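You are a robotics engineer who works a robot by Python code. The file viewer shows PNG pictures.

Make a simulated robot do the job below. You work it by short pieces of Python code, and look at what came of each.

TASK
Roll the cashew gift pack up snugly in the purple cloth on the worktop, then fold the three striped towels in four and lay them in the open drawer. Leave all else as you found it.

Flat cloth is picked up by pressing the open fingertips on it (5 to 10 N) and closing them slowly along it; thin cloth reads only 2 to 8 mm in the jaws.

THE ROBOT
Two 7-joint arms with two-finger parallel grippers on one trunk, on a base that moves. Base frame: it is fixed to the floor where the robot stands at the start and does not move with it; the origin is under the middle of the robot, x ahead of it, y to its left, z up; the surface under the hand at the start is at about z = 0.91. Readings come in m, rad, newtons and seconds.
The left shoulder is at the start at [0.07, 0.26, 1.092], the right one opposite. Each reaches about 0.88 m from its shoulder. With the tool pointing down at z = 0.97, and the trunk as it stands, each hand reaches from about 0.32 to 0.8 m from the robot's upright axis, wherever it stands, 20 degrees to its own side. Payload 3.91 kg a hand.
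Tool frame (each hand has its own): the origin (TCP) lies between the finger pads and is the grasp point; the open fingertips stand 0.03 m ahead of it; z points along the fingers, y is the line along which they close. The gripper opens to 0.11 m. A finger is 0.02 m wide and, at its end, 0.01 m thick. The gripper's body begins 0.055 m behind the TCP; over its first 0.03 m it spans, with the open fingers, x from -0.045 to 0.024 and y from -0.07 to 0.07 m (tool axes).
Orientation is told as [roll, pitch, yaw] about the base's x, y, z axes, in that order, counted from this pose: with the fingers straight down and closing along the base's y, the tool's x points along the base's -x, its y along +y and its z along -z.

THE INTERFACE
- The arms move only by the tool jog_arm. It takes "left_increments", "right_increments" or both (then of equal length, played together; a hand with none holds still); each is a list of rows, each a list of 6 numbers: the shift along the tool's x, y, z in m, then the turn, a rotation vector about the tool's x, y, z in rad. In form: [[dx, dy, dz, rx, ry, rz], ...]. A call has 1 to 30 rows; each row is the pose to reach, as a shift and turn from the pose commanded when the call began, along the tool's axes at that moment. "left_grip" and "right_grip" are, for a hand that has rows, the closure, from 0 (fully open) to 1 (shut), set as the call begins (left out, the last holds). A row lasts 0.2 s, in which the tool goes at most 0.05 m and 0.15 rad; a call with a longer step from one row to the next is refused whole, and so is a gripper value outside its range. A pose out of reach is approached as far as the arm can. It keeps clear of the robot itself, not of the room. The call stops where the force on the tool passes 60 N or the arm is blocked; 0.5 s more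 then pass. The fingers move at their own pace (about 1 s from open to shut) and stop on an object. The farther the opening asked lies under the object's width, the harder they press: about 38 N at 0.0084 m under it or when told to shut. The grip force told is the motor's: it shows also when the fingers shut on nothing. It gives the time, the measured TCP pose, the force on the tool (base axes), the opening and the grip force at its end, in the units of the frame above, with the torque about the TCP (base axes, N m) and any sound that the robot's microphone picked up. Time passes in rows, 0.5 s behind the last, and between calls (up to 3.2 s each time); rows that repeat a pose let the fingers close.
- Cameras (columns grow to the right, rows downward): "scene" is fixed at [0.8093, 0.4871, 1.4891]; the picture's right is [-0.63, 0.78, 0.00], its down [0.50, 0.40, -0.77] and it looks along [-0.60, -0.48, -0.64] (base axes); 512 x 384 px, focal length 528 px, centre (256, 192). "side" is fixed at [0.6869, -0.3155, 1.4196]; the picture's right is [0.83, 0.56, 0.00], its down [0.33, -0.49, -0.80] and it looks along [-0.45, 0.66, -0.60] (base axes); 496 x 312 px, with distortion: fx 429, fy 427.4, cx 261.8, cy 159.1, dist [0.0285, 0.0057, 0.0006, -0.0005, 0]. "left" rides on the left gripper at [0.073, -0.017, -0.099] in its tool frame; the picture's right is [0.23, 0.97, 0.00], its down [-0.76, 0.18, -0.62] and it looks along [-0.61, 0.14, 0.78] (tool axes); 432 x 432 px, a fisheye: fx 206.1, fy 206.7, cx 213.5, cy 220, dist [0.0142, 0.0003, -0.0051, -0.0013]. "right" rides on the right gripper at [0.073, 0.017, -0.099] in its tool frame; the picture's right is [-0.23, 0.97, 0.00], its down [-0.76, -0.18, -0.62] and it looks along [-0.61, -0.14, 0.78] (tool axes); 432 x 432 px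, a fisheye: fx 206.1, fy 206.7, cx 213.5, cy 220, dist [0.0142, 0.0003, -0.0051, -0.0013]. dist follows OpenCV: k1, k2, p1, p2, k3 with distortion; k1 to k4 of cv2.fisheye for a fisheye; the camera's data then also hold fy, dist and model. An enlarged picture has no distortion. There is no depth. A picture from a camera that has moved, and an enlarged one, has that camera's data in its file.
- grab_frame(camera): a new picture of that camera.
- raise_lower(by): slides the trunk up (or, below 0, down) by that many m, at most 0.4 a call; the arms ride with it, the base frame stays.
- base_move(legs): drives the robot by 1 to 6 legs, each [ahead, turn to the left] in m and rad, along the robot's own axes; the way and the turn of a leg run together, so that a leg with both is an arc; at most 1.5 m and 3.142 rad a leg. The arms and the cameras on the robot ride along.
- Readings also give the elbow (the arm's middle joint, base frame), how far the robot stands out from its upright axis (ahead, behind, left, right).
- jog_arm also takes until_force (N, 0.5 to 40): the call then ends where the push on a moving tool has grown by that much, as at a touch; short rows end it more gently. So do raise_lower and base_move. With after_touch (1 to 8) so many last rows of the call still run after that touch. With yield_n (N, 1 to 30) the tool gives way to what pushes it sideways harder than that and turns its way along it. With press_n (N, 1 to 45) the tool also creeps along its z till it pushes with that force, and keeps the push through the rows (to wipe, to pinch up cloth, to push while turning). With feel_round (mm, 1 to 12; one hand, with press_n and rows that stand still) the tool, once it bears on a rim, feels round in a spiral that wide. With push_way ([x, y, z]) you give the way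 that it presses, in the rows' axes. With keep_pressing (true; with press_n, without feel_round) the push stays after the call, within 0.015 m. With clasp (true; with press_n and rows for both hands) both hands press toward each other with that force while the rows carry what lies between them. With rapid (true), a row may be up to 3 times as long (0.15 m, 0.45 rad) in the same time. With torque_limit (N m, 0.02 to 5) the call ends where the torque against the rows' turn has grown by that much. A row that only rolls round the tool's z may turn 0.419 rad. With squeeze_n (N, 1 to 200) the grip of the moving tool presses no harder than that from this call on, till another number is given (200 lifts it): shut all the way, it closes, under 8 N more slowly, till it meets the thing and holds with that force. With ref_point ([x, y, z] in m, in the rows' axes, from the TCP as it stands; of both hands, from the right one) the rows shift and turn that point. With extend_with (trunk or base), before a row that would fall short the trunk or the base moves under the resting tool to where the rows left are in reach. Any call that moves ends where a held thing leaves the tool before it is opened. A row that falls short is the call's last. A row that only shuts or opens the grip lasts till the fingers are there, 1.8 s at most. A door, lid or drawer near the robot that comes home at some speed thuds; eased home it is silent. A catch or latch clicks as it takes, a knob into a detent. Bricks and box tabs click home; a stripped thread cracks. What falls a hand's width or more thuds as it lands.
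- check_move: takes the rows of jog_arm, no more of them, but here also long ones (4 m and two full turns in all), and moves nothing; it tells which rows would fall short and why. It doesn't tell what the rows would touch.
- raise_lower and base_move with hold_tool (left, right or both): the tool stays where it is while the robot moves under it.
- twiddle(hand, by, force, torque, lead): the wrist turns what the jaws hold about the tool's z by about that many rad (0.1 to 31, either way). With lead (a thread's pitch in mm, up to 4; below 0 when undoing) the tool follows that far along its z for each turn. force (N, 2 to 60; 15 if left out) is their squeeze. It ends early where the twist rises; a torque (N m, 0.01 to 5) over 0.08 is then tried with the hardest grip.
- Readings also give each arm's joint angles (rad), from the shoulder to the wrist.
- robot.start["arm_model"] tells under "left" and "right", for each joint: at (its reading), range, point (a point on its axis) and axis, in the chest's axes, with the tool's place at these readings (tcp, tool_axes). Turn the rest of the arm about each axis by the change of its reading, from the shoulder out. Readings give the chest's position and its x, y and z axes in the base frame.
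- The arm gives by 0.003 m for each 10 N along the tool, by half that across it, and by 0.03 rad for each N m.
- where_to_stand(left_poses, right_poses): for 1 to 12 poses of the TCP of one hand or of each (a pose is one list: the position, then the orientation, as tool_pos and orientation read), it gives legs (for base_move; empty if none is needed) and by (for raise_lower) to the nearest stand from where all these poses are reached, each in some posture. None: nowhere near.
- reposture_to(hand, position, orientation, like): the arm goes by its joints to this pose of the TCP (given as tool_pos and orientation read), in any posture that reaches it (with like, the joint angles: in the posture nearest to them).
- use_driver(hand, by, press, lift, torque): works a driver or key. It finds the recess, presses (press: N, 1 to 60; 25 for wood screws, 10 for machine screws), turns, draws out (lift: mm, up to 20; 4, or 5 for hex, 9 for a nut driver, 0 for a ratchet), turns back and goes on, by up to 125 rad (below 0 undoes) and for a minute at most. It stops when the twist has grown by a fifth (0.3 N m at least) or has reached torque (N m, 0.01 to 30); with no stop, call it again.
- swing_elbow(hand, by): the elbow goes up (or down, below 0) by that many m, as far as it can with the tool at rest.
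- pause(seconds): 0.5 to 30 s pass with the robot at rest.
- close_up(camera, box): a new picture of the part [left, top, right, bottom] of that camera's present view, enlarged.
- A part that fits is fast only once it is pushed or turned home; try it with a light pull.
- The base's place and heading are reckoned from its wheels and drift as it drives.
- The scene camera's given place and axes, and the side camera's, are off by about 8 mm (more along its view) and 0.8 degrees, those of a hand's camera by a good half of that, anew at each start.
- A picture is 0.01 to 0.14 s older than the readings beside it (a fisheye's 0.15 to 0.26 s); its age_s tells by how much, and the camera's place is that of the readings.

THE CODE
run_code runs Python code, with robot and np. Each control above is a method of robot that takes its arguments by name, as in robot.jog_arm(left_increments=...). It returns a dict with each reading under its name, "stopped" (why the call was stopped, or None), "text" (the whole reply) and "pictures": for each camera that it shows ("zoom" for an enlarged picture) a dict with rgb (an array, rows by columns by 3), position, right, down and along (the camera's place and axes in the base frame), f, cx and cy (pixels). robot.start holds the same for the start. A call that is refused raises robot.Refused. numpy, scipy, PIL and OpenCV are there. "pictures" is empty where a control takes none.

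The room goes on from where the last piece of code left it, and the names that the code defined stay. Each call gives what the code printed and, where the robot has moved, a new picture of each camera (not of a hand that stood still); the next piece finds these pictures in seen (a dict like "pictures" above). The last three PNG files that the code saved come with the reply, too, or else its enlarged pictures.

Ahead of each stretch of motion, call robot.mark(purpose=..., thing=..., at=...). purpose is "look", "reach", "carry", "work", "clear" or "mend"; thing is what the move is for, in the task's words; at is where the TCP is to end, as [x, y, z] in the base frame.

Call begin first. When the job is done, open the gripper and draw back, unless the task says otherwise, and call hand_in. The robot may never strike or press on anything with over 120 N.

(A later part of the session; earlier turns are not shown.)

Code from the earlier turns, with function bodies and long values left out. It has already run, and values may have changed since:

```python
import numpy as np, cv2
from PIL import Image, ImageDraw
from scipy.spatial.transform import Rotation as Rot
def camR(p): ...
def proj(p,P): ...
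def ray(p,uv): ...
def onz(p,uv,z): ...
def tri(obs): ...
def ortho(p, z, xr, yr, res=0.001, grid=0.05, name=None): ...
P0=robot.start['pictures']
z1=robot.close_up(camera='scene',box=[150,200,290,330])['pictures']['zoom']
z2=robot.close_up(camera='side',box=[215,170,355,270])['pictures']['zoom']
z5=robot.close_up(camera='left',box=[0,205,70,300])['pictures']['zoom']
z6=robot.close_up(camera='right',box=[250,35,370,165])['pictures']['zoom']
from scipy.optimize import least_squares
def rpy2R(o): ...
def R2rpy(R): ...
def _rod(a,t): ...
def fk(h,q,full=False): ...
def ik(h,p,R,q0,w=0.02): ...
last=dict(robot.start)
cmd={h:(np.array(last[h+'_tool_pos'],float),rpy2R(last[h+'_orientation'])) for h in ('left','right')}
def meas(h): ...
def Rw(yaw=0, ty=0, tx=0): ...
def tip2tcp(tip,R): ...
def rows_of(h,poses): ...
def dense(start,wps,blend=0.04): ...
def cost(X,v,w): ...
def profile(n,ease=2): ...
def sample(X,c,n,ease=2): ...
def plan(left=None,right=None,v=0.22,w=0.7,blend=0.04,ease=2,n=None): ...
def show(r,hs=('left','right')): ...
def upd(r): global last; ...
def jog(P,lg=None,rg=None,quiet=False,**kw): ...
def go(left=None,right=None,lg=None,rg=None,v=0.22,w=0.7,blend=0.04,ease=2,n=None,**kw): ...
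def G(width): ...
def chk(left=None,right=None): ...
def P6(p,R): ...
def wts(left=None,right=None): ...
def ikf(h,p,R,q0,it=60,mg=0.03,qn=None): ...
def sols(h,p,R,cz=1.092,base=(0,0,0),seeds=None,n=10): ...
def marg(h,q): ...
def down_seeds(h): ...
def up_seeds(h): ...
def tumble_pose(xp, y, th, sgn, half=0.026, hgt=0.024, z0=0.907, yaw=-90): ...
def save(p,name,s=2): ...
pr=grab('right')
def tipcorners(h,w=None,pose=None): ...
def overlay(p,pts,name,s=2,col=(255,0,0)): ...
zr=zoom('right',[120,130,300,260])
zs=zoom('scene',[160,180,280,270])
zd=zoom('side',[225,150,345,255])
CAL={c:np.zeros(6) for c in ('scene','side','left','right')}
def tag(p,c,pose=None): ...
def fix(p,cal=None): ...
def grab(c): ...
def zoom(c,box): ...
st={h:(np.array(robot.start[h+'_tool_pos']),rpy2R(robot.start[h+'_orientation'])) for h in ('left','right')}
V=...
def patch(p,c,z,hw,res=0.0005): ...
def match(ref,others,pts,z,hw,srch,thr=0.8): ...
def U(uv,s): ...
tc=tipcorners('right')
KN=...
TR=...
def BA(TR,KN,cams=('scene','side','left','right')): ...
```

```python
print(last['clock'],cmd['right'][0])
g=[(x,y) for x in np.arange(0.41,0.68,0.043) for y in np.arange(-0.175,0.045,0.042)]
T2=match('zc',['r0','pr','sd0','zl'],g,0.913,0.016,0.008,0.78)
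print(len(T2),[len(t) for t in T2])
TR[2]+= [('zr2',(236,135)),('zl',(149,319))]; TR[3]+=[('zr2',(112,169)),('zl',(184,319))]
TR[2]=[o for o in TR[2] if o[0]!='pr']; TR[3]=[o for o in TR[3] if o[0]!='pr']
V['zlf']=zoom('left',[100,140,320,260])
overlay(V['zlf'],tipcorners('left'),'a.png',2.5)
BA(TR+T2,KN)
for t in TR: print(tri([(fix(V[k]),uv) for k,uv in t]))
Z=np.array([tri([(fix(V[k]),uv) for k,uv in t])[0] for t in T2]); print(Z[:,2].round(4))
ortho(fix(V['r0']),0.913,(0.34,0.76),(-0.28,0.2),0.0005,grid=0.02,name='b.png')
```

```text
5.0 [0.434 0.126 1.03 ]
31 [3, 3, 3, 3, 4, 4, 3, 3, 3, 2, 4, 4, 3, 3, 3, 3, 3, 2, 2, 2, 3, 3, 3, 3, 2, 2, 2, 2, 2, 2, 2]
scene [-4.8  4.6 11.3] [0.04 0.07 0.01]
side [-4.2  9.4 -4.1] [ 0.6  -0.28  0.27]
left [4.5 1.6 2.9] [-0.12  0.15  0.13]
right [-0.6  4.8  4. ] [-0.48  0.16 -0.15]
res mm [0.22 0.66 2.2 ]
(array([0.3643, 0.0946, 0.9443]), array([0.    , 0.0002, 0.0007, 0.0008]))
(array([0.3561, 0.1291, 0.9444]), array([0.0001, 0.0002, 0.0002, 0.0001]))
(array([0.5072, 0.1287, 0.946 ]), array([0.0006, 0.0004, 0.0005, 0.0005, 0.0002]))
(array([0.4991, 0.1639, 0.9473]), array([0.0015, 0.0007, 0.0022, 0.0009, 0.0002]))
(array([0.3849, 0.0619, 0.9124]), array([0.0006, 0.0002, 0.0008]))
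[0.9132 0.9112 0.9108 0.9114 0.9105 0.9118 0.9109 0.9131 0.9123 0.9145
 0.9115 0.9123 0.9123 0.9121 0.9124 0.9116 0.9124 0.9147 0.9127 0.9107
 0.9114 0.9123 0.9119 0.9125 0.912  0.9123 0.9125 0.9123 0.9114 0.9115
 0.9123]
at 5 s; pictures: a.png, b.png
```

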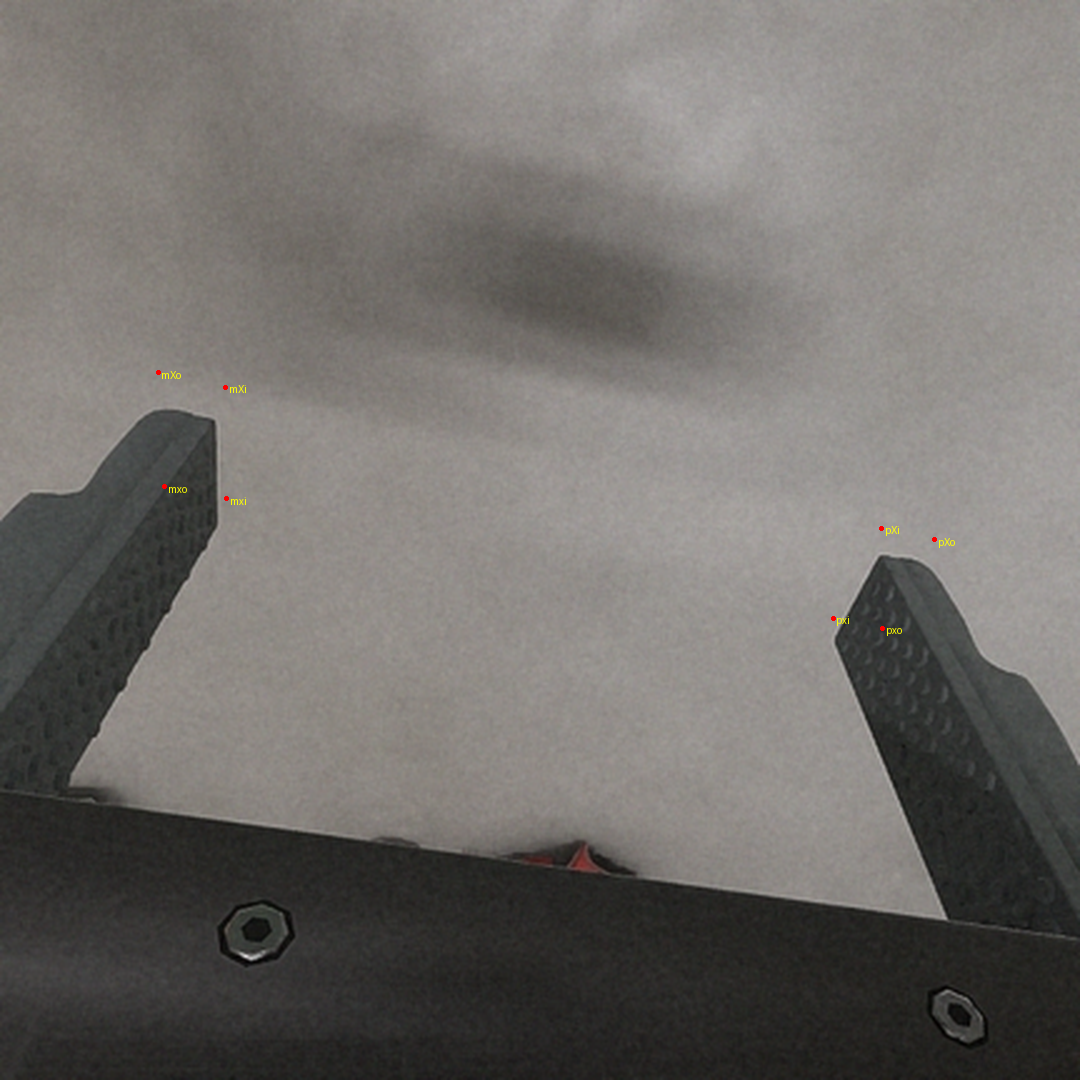

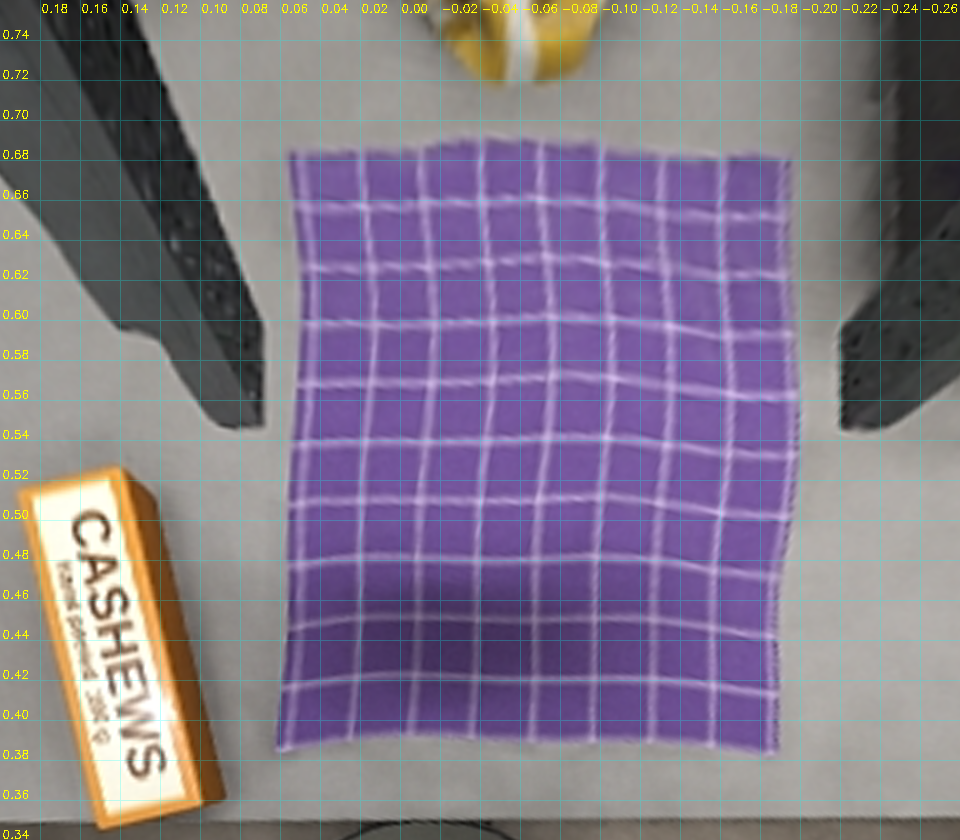

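```python
tl=tipcorners('left')
KN+=[('zlf',U((215,421),2.5),tl['mXi']),('zlf',U((218,524),2.5),tl['mxi']),('zlf',U((882,555),2.5),tl['pXi']),('zlf',U((835,641),2.5),tl['pxi'])]
BA(TR+T2,KN)
robot.mark(purpose='reach',thing='cashew gift pack',at=[0.4317,0.129,0.952])
r=go(right=[([0.4317,0.129,1.0],Rw(-166.4)),([0.4317,0.129,0.952],Rw(-166.4))],v=0.15)
r=jog({'right':[cmd['right']]},rg=1.0,squeeze_n=10)
print(r['text'])
```

```text
scene [-4.7  4.4 11.3] [ 0.04  0.07 -0.02]
side [-4.4  9.5 -4.1] [ 0.6  -0.29  0.25]
left [2.5 0.4 4.3] [-0.12  0.17  0.4 ]
right [-0.5  4.8  4. ] [-0.48  0.15 -0.12]
res mm [0.22 0.69 2.16]
right [0.4317 0.1295 0.9516] [   0.1   -0.1 -166.1] F [0.1, 0.2, 0.2] w 0.075 g 0.0 q [2.11, -0.337, -1.831, 1.429, -1.192, 0.565, -0.005]
t 6.3 stopped None
right [0.4316 0.1293 0.9525] [   0.1   -0.1 -166.5] F [0.5, 0.7, 0.6] w 0.0495 g 10.8 q [2.11, -0.337, -1.829, 1.428, -1.196, 0.565, 0.0]
t 8.5 stopped None
clock: 8.5
left_tool_pos: [0.4872, 0.4052, 1.0723]
left_orientation: [-0.003, 0.0, 0.0]
left_ft_force: [-0.1, 0.2, 0.1]
left_mean force: [0.14, 0.13, 0.1]
left_torque: [-0.02, -0.01, 0.0]
left_width: 0.11
left_grip_force: 0.2
left_joint angles: [-0.552, 2.45, 0.686, 1.716, -1.361, 0.698, 2.328]
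left_elbow: [0.25, 0.486, 1.339]
right_tool_pos: [0.4316, 0.1293, 0.9525]
right_orientation: [0.002, -0.002, -2.906]
right_ft_force: [0.5, 0.7, 0.6]
right_mean force: [0.05, 0.08, 0.22]
right_torque: [-0.09, 0.01, 0.0]
right_width: 0.0495
right_grip_force: 10.8
right_joint angles: [2.11, -0.337, -1.829, 1.428, -1.196, 0.565, 0.0]
right_elbow: [0.372, -0.107, 1.264]
right joints allow a turn about the tool's z of: [2.967, -0.524]
trunk travel left (down, up): [-0.602, 0.338]
robot x, y, heading: [-0.0024, 0.0003, -0.002]
stands out: [0.54, 0.28, 0.57, 0.33]
chest position: [0.0003, 0.0003, 1.0921]
chest axes: [[1.0, 0.0, -0.0003], [0.0, 1.0, -0.0003], [0.0003, 0.0003, 1.0]]
at 9 s; pictures: scene, right, side
```

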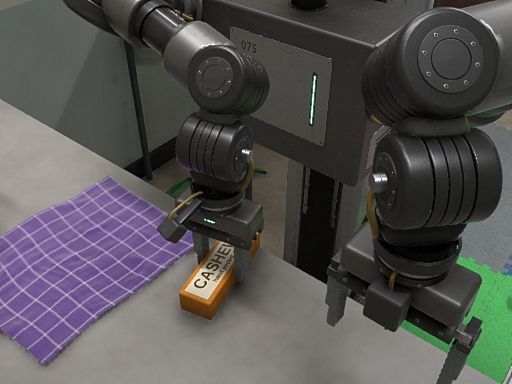

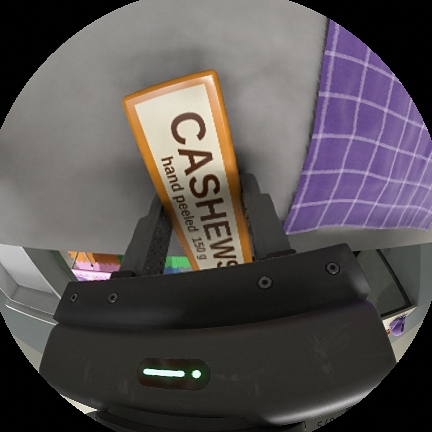

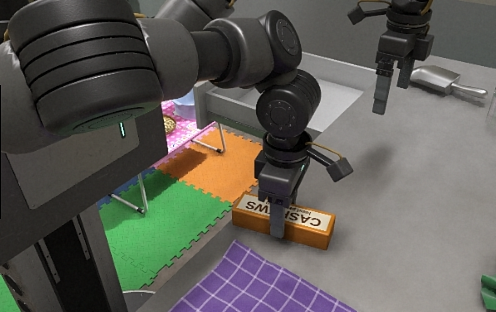

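```python
robot.mark(purpose='carry',thing='cashew gift pack',at=[0.545,-0.069,0.955])
r=go(right=[([0.4317,0.129,0.99],Rw(-166.4)),([0.545,-0.069,0.99],Rw(-90)),([0.545,-0.069,0.961],Rw(-90))],w=0.7)
r=go(right=[([0.545,-0.069,0.951],Rw(-90))],v=0.02,ease=0,until_force=2.0)
print(r['right_ft_force'])
```

```text
right [ 0.5452 -0.0684  0.9614] [ -0.1  -0.1 -90. ] F [-0.6, 0.0, -1.8] w 0.0495 g 9.7 q [2.232, 0.024, -2.26, 1.581, -0.897, 0.656, -1.595]
t 11.6 stopped None
resync right 0.0024 0.003
clock: 13.0
left_tool_pos: [0.4872, 0.4051, 1.0723]
left_orientation: [-0.003, 0.0, 0.0]
left_ft_force: [0.0, -0.3, 0.1]
left_torque: [0.03, 0.0, 0.0]
left_width: 0.11
left_grip_force: 0.0
left_joint angles: [-0.552, 2.452, 0.686, 1.716, -1.361, 0.698, 2.328]
left_elbow: [0.25, 0.486, 1.338]
right_tool_pos: [0.5456, -0.0685, 0.9533]
right_orientation: [-0.002, -0.002, -1.571]
right_ft_force: [-0.2, 0.0, -1.8]
right_torque: [0.0, -0.03, 0.0]
right_width: 0.0495
right_grip_force: 10.2
right_joint angles: [2.218, 0.024, -2.262, 1.583, -0.894, 0.641, -1.59]
right_elbow: [0.384, -0.245, 1.304]
righ
right [ 0.5456 -0.0685  0.9533] [ -0.1  -0.1 -90. ] F [-0.2, 0.0, -1.8] w 0.0495 g 10.2 q [2.218, 0.024, -2.262, 1.583, -0.894, 0.641, -1.59]
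t 13.0 stopped stopped in row 3 (right hand): the force on the tool changed by as much as was asked; the commanded pose now lies on the row's line, as far along as the tool got
[-0.2, 0.0, -1.8]
at 13 s; pictures: scene, right, side
```

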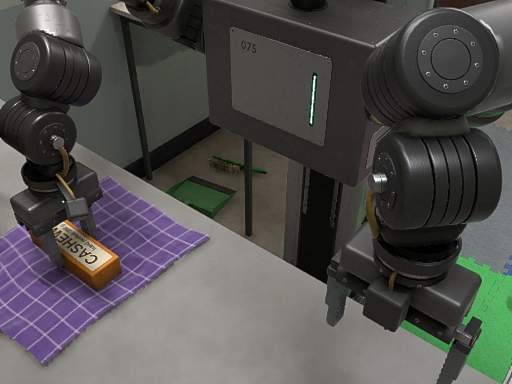

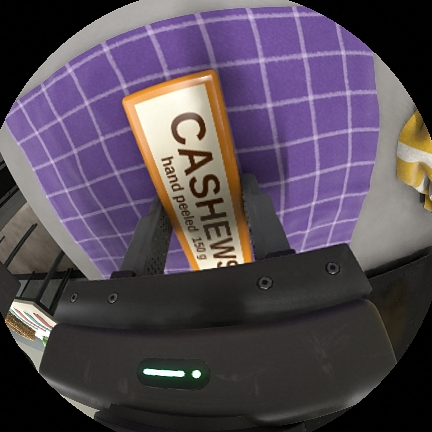

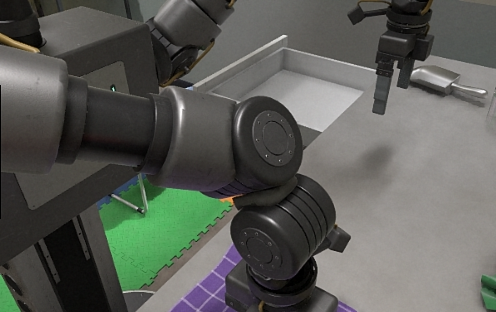

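```python
robot.mark(purpose='clear',thing='cashew gift pack',at=[0.545,-0.069,1.0])
r=jog({'right':[cmd['right']]},rg=G(0.066),quiet=True)
robot.mark(purpose='reach',thing='purple cloth',at=[0.405,-0.158,0.942])
r=go(right=[([0.545,-0.069,1.02],Rw(-90)),([0.42,-0.15,1.02],Rw(-90))])
pr2=grab('right'); save(pr2,'a.png',2.4)
ortho(pr2,0.912,(0.3,0.8),(-0.35,0.2),0.0006,grid=0.02,name='b.png')
S=sols('left',[0.41,0.033,1.02],Rw(-90),seeds=up_seeds('left'))
for q in S: print(q.round(2),marg('left',q).round(2))
```

```text
right [ 0.419  -0.1513  1.0195] [  0.3   0.  -90. ] F [-0.3, -0.1, -0.1] w 0.0665 g 0.0 q [2.48, 0.34, -2.131, 2.149, -0.932, 0.597, -1.381]
t 15.3 stopped None
[ 2.11  0.13 -1.56  1.93 -1.44  0.53  1.85] 0.03
[ 2.11  0.13 -1.56  1.93 -1.44  0.53  1.85] 0.03
[ 2.33  0.1  -1.86  1.97 -1.06  0.62  1.91] 0.4
[ 2.5   0.04 -2.11  1.99 -0.74  0.67  1.98] 0.44
[ 2.11  0.13 -1.56  1.93 -1.44  0.53  1.85] 0.03
[ 2.11  0.13 -1.56  1.93 -1.43  0.53  1.85] 0.03
[ 2.11  0.13 -1.56  1.93 -1.43  0.53  1.85] 0.03
[ 2.12  0.13 -1.57  1.94 -1.43  0.53  1.85] 0.04
[ 2.18  0.13 -1.66  1.95 -1.32  0.56  1.87] 0.14
at 15 s; pictures: scene, right, side, a.png, b.png
```

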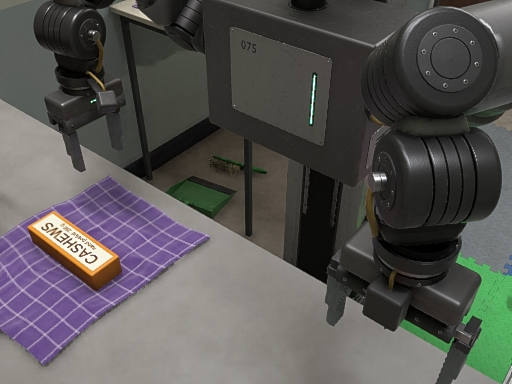

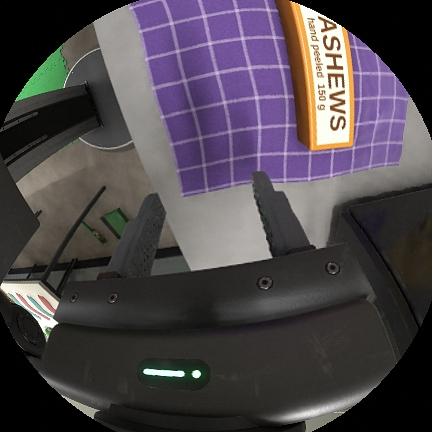

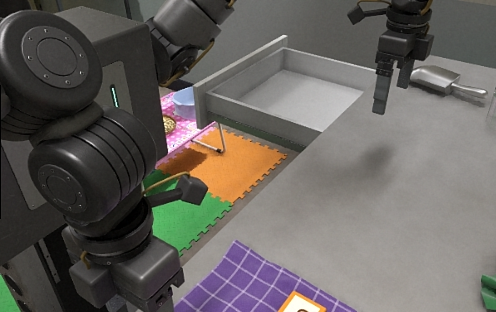

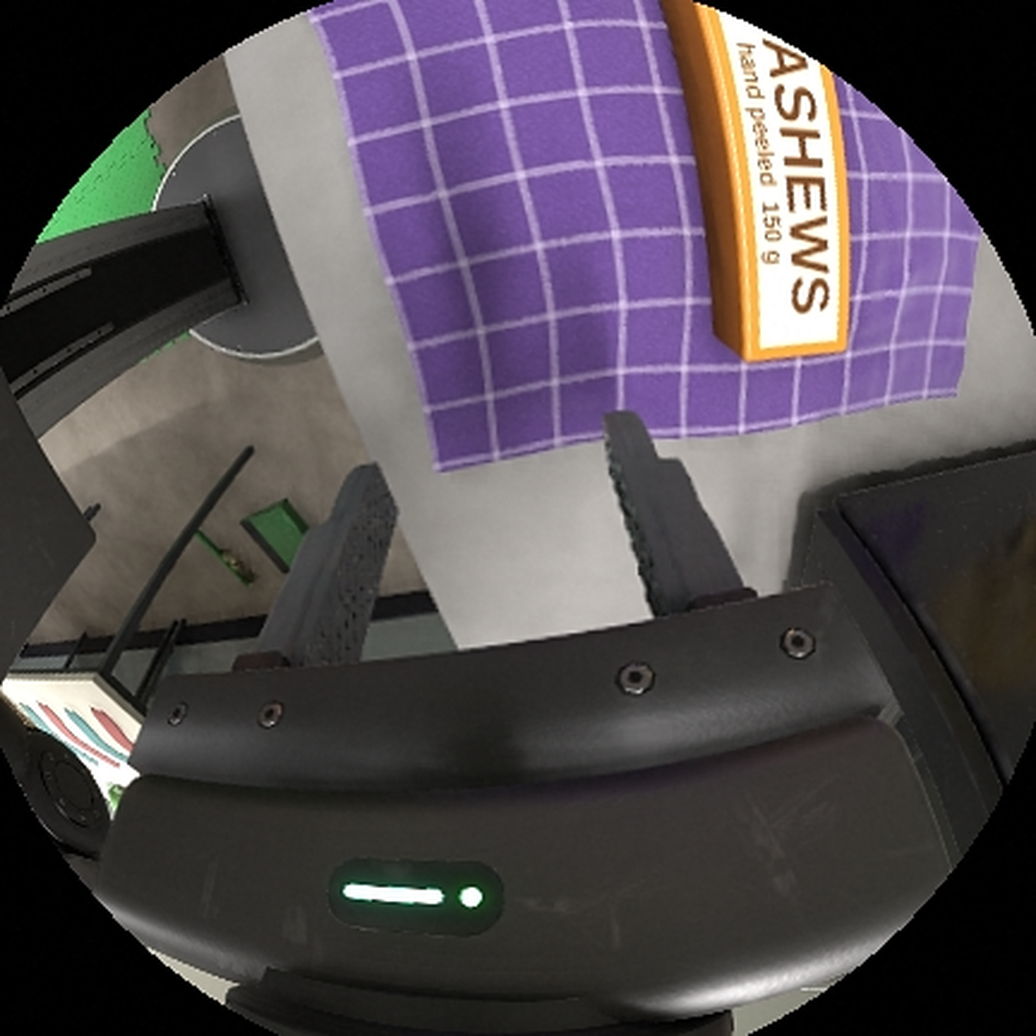

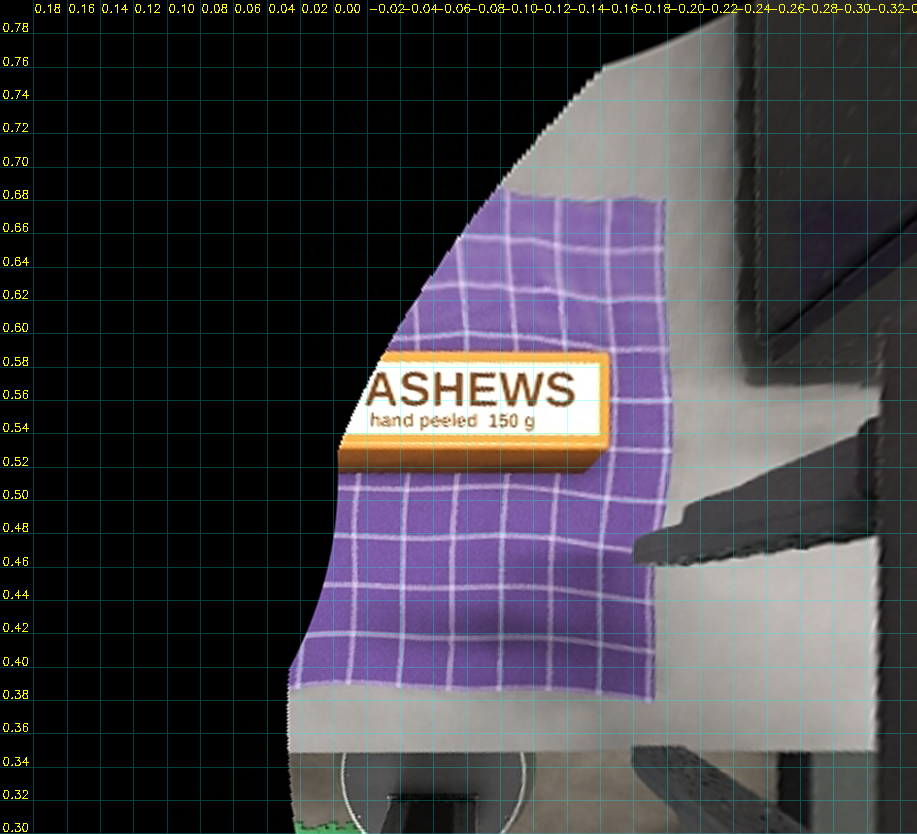

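```python
def repost(h,p,R,like):
    r=robot.reposture_to(hand=h,position=list(map(float,p)),orientation=list(map(float,R2rpy(R))),like=list(map(float,like))); upd(r); cmd[h]=meas(h); show(r,[h]); return r
robot.mark(purpose='reach',thing='purple cloth',at=[0.407,0.03,0.942])
try:
    r=repost('left',[0.43,0.07,1.08],Rw(-90),[2.4,0.2,-1.9,1.95,-1.0,0.7,1.85])
except robot.Refused as e: print('refused',e)
```

```text
left [0.4298 0.0701 1.08  ] [ -0.1   0.  -90.2] F [-0.1, -0.2, 0.3] w 0.11 g 0.1 q [2.445, 0.183, -1.904, 1.881, -1.133, 0.77, 1.723]
t 21.4 stopped None
at 21 s; pictures: scene, left, side
```

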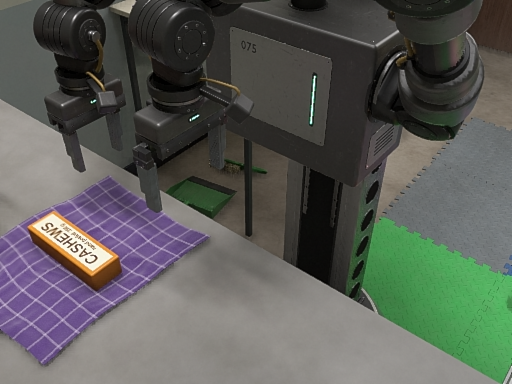

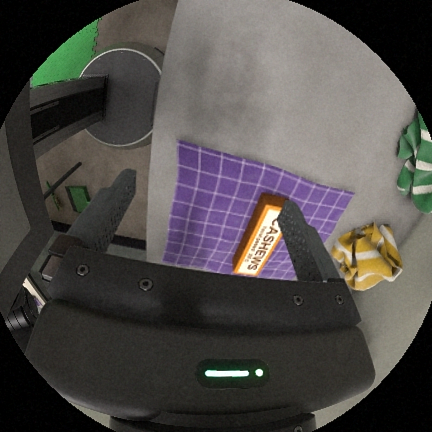

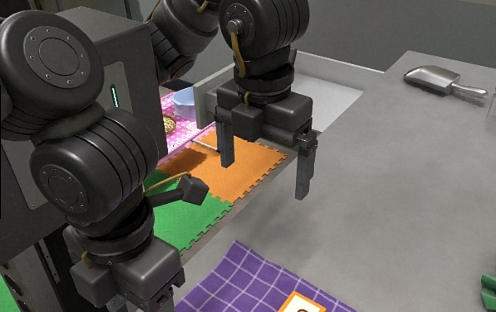

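```python
V['l1']=grab('left'); V['pr2']=pr2; V['sc1']=zoom('scene',[0,165,270,367])
zy1=zoom('left',[322,205,417,300]); zg1=zoom('left',[350,105,432,225])
T3=match('sc1',['l1','pr2'],[(x,y) for x in (0.41,0.45,0.485,0.63,0.66) for y in (-0.16,-0.12,-0.08,-0.04,0,0.035)],0.912,0.016,0.006,0.8)
print(len(T3),sum(any(o[0]=='l1' for o in t) for t in T3))
BA(TR+T2+T3,KN)
def flip(y,x0):
    return [(tip2tcp(t,Rw(-90,a)),Rw(-90,a)) for t,a in (([x0,y,0.912],0),([0.43,y,0.96],0),([0.47,y,0.985],10),([0.52,y,0.985],20),([0.56,y,0.96],30),([0.57,y,0.955],40))]
chk(left=flip(0.033,0.414),right=flip(-0.16,0.409))
save(zy1,'a.png'); save(zg1,'b.png')
```

```text
22 20
scene [-1.6  3.7 14.6] [ 0.13  0.   -0.32]
side [-4.7  8.  -2.8] [ 0.59 -0.32  0.15]
left [3.6 0.4 5.1] [-0.19 -0.43  0.51]
right [-0.3  5.5  3.5] [-0.39  0.21  0.16]
res mm [0.22 0.61 2.01]
left hand would fall short: row 5, 6 (row 5: joint 3 at its end (1 is at the shoulder); short by 0.033 m and 0.105 rad; no clear posture reaches the last pose from here; it does with the base 0.1 m ahead and 0.0 to the left; it does with the tool turned by [0.0, -0.524, 0.0] rad about the base axes; with extend_with the robot looks for a place from which the rows are in reach)
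right hand would fall short: row 5, 6 (row 5: joint 3, 5 at its end (1 is at the shoulder); short by 0.027 m and 0.087 rad; the last pose is in reach with the trunk moved by 0.25 m; with extend_with the robot looks for a place from which the rows are in reach)
at 21 s; pictures: scene, side, a.png, b.png
```

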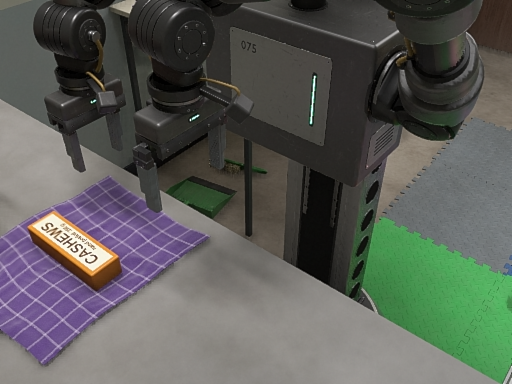

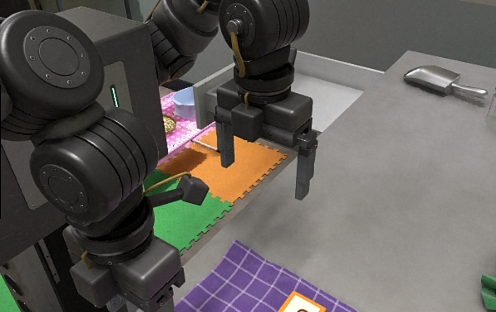

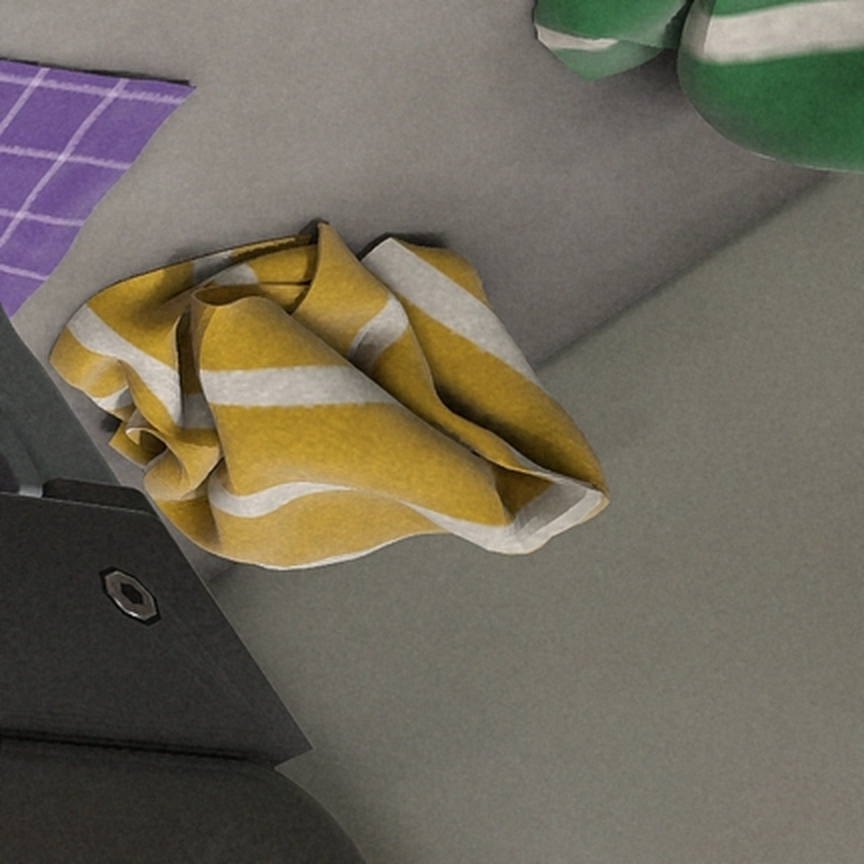

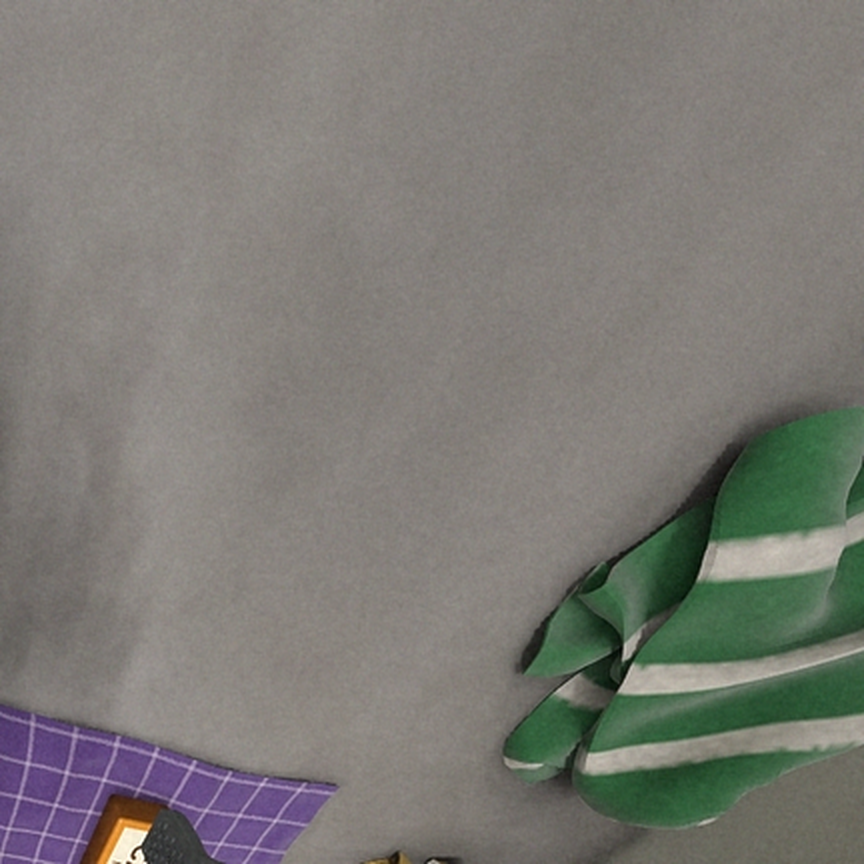

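```python
def TP(t,R): return (tip2tcp(t,R),R)
def flip(y,x0):
    return [TP(t,Rw(-90,a)) for t,a in (([x0,y,0.912],0),([0.315,y,0.935],0),([0.335,y,0.97],5),([0.37,y,0.99],15),([0.42,y,0.985],25),([0.455,y,0.965],35),([0.47,y,0.958],40))]
r=chk(left=flip(0.033,0.414),right=flip(-0.16,0.409))
robot.mark(purpose='reach',thing='purple cloth',at=[0.411,-0.064,0.942])
r=go(left=[TP([0.414,0.033,0.96],Rw(-90)),TP([0.414,0.033,0.916],Rw(-90))],right=[TP([0.408,-0.16,0.95],Rw(-90)),TP([0.408,-0.16,0.916],Rw(-90))],lg=G(0.036),rg=G(0.036),v=0.18)
save(zoom('left',[150,140,290,280]),'a.png'); save(zoom('right',[140,140,280,280]),'b.png')
```

```text
right hand would fall short: row 2, 7 (row 2: joint 3, 4 at its end (1 is at the shoulder); short by 0.011 m and 0.0 rad; the last pose is in reach with the trunk moved by -0.05 m; with extend_with the robot looks for a place from which the rows are in reach)
left [0.4151 0.0324 0.9457] [ -0.2   0.1 -89.6] F [-0.3, 0.3, 0.4] w 0.0355 g 0.0 q [2.185, 0.072, -1.925, 2.012, -1.031, 0.431, 1.955]
right [ 0.4076 -0.1611  0.9451] [  0.    0.1 -89.9] F [-0.3, -0.1, 0.1] w 0.0449 g 0.1 q [2.33, 0.347, -2.169, 2.258, -0.901, 0.372, -1.321]
t 23.0 stopped None
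at 23 s; pictures: scene, right, left, side, a.png, b.png
```

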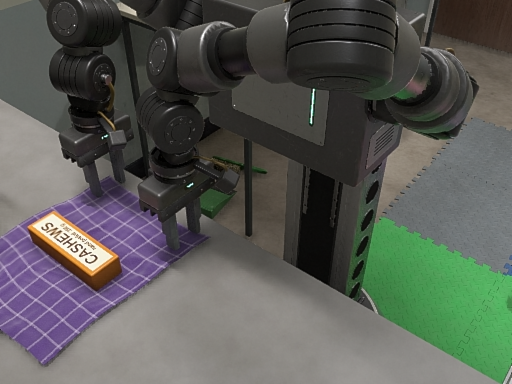

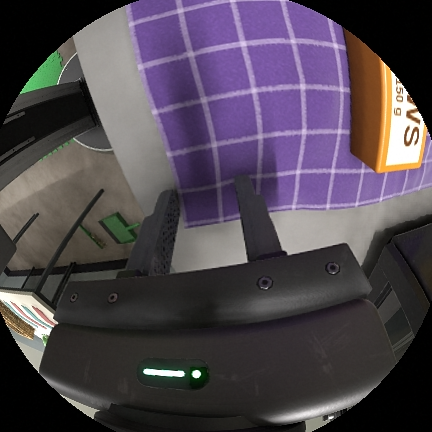

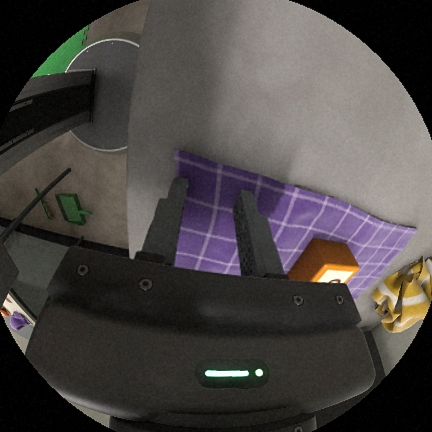

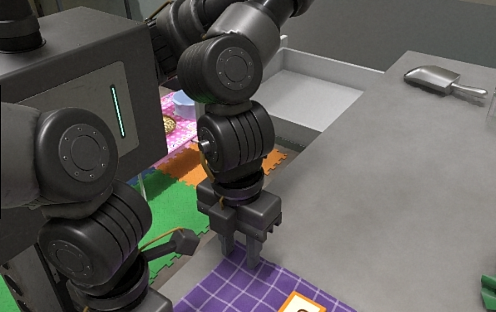

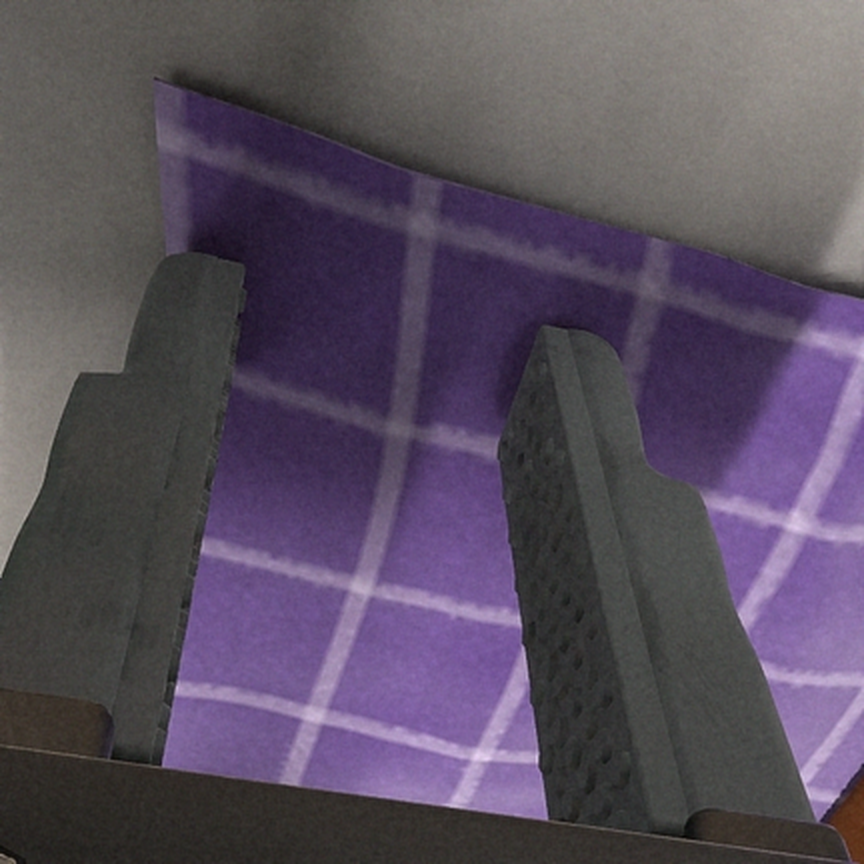

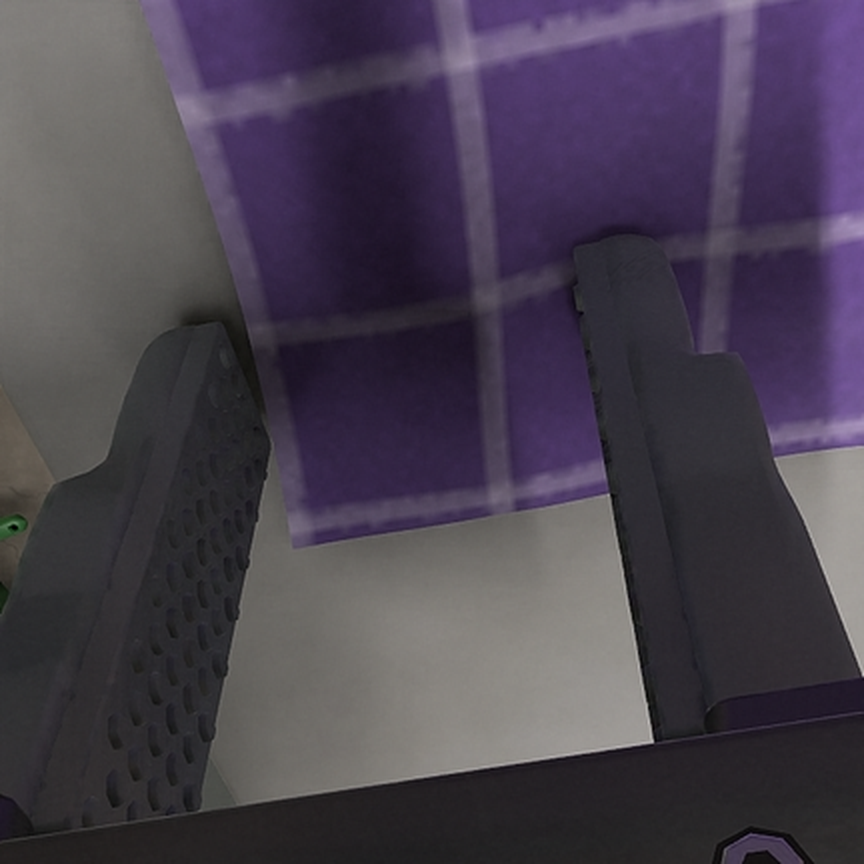

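```python
robot.mark(purpose='work',thing='purple cloth',at=[0.411,-0.064,0.941])
def still(hs,n): return {h:[cmd[h]]*n for h in hs}
r=jog(still(['left','right'],4),press_n=7)
print(r['text'][-500:])
r=jog(still(['left','right'],8),lg=1,rg=1,press_n=7,squeeze_n=25)
save(zoom('left',[150,140,290,280]),'a.png'); save(zoom('right',[140,140,280,280]),'b.png')
```

```text
left [0.4148 0.033  0.9408] [ -0.1   0.  -89.6] F [1.5, 0.3, 8.3] w 0.0355 g 0.0 q [2.173, 0.07, -1.93, 2.014, -1.03, 0.415, 1.955]
right [ 0.4076 -0.1605  0.9411] [  0.    0.1 -89.9] F [1.3, -1.0, 8.5] w 0.0364 g 0.0 q [2.316, 0.346, -2.171, 2.257, -0.902, 0.36, -1.323]
t 24.3 stopped None
rip_force: 0.0
right_joint angles: [2.316, 0.346, -2.171, 2.257, -0.902, 0.36, -1.323]
right_elbow: [0.35, -0.364, 1.327]
left joints allow a turn about the tool's z of: [5.061, -1.047]
right joints allow a turn about the tool's z of: [4.189, -1.571]
trunk travel left (down, up): [-0.602, 0.338]
robot x, y, heading: [-0.0024, 0.0003, -0.002]
stands out: [0.47, 0.28, 0.34, 0.44]
chest position: [-0.0007, 0.0001, 1.0922]
chest axes: [[1.0, 0.0, 0.0008], [0.0, 1.0, -0.0001], [-0.0008, 0.0001, 1.0]]
left [0.4143 0.0325 0.9408] [  0.1   0.1 -90. ] F [1.0, 0.9, 7.8] w 0.0019 g 23.2 q [2.173, 0.068, -1.929, 2.014, -1.033, 0.414, 1.951]
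right [ 0.4069 -0.1604  0.9411] [  0.2   0.1 -90.1] F [0.8, -0.5, 8.1] w 0.0063 g 24.3 q [2.316, 0.347, -2.168, 2.262, -0.904, 0.356, -1.316]
t 27.3 stopped None
at 27 s; pictures: scene, right, left, side, a.png, b.png
```

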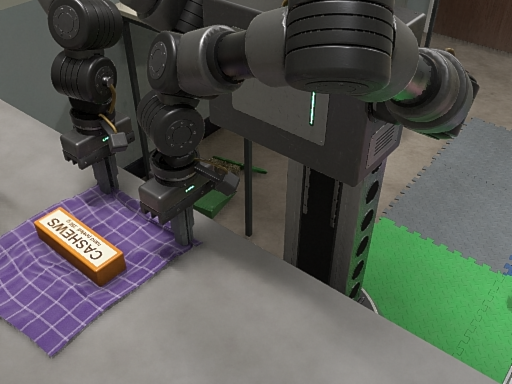

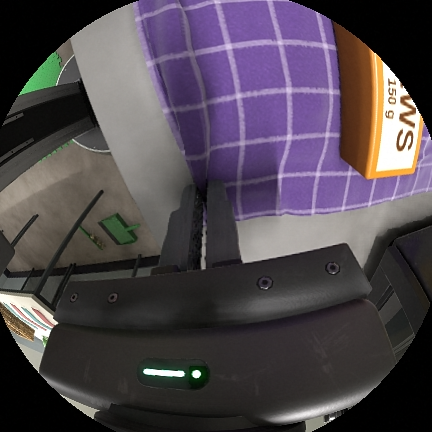

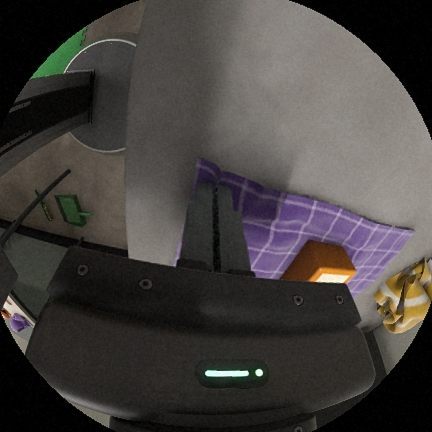

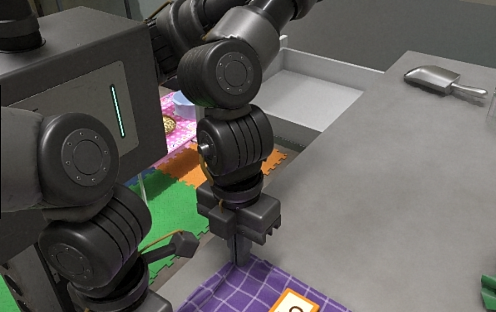

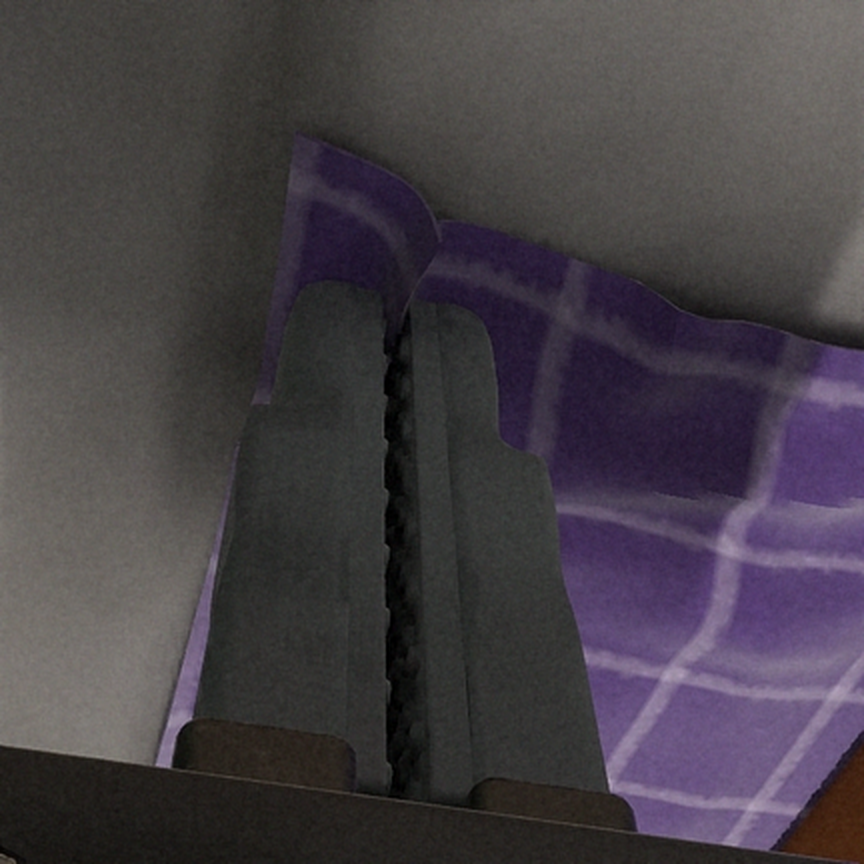

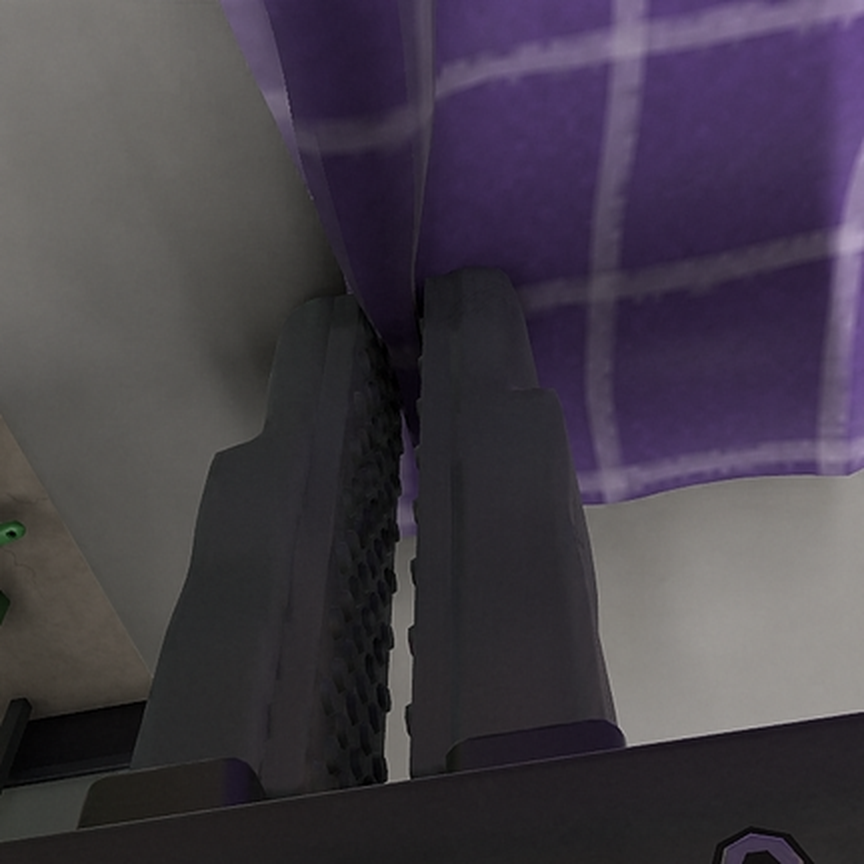

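```python
def flip(y):
    return [TP([x,y,z],Rw(-90,a)) for x,z,a in ((0.395,0.922,0),(0.338,0.932,0),(0.355,0.965,3),(0.385,0.988,8),(0.428,0.998,15),(0.462,0.986,23),(0.48,0.966,28),(0.487,0.956,30))]
r=chk(left=flip(0.033),right=flip(-0.161))
if 'every row' in r['text']:
    robot.mark(purpose='work',thing='purple cloth',at=[0.50,-0.064,0.982])
    r=go(left=flip(0.033),right=flip(-0.161),v=0.1,blend=0.02)
    save(zoom('scene',[0,130,250,318]),'a.png'); save(grab('left'),'b.png')
```

```text
every row is in reach
left [0.5022 0.0334 0.98  ] [-29.7  -0.1 -90. ] F [0.0, -1.0, 0.3] w 0.0019 g 23.0 q [2.15, -0.185, -2.382, 1.206, -1.082, 1.349, 1.255]
right [ 0.5026 -0.1608  0.9797] [-29.9  -0.1 -89.7] F [-0.1, 0.1, 0.3] w 0.0063 g 23.8 q [2.194, 0.058, -2.454, 1.405, -1.168, 1.232, -2.093]
t 31.2 stopped None
at 31 s; pictures: scene, right, left, side, a.png, b.png
```

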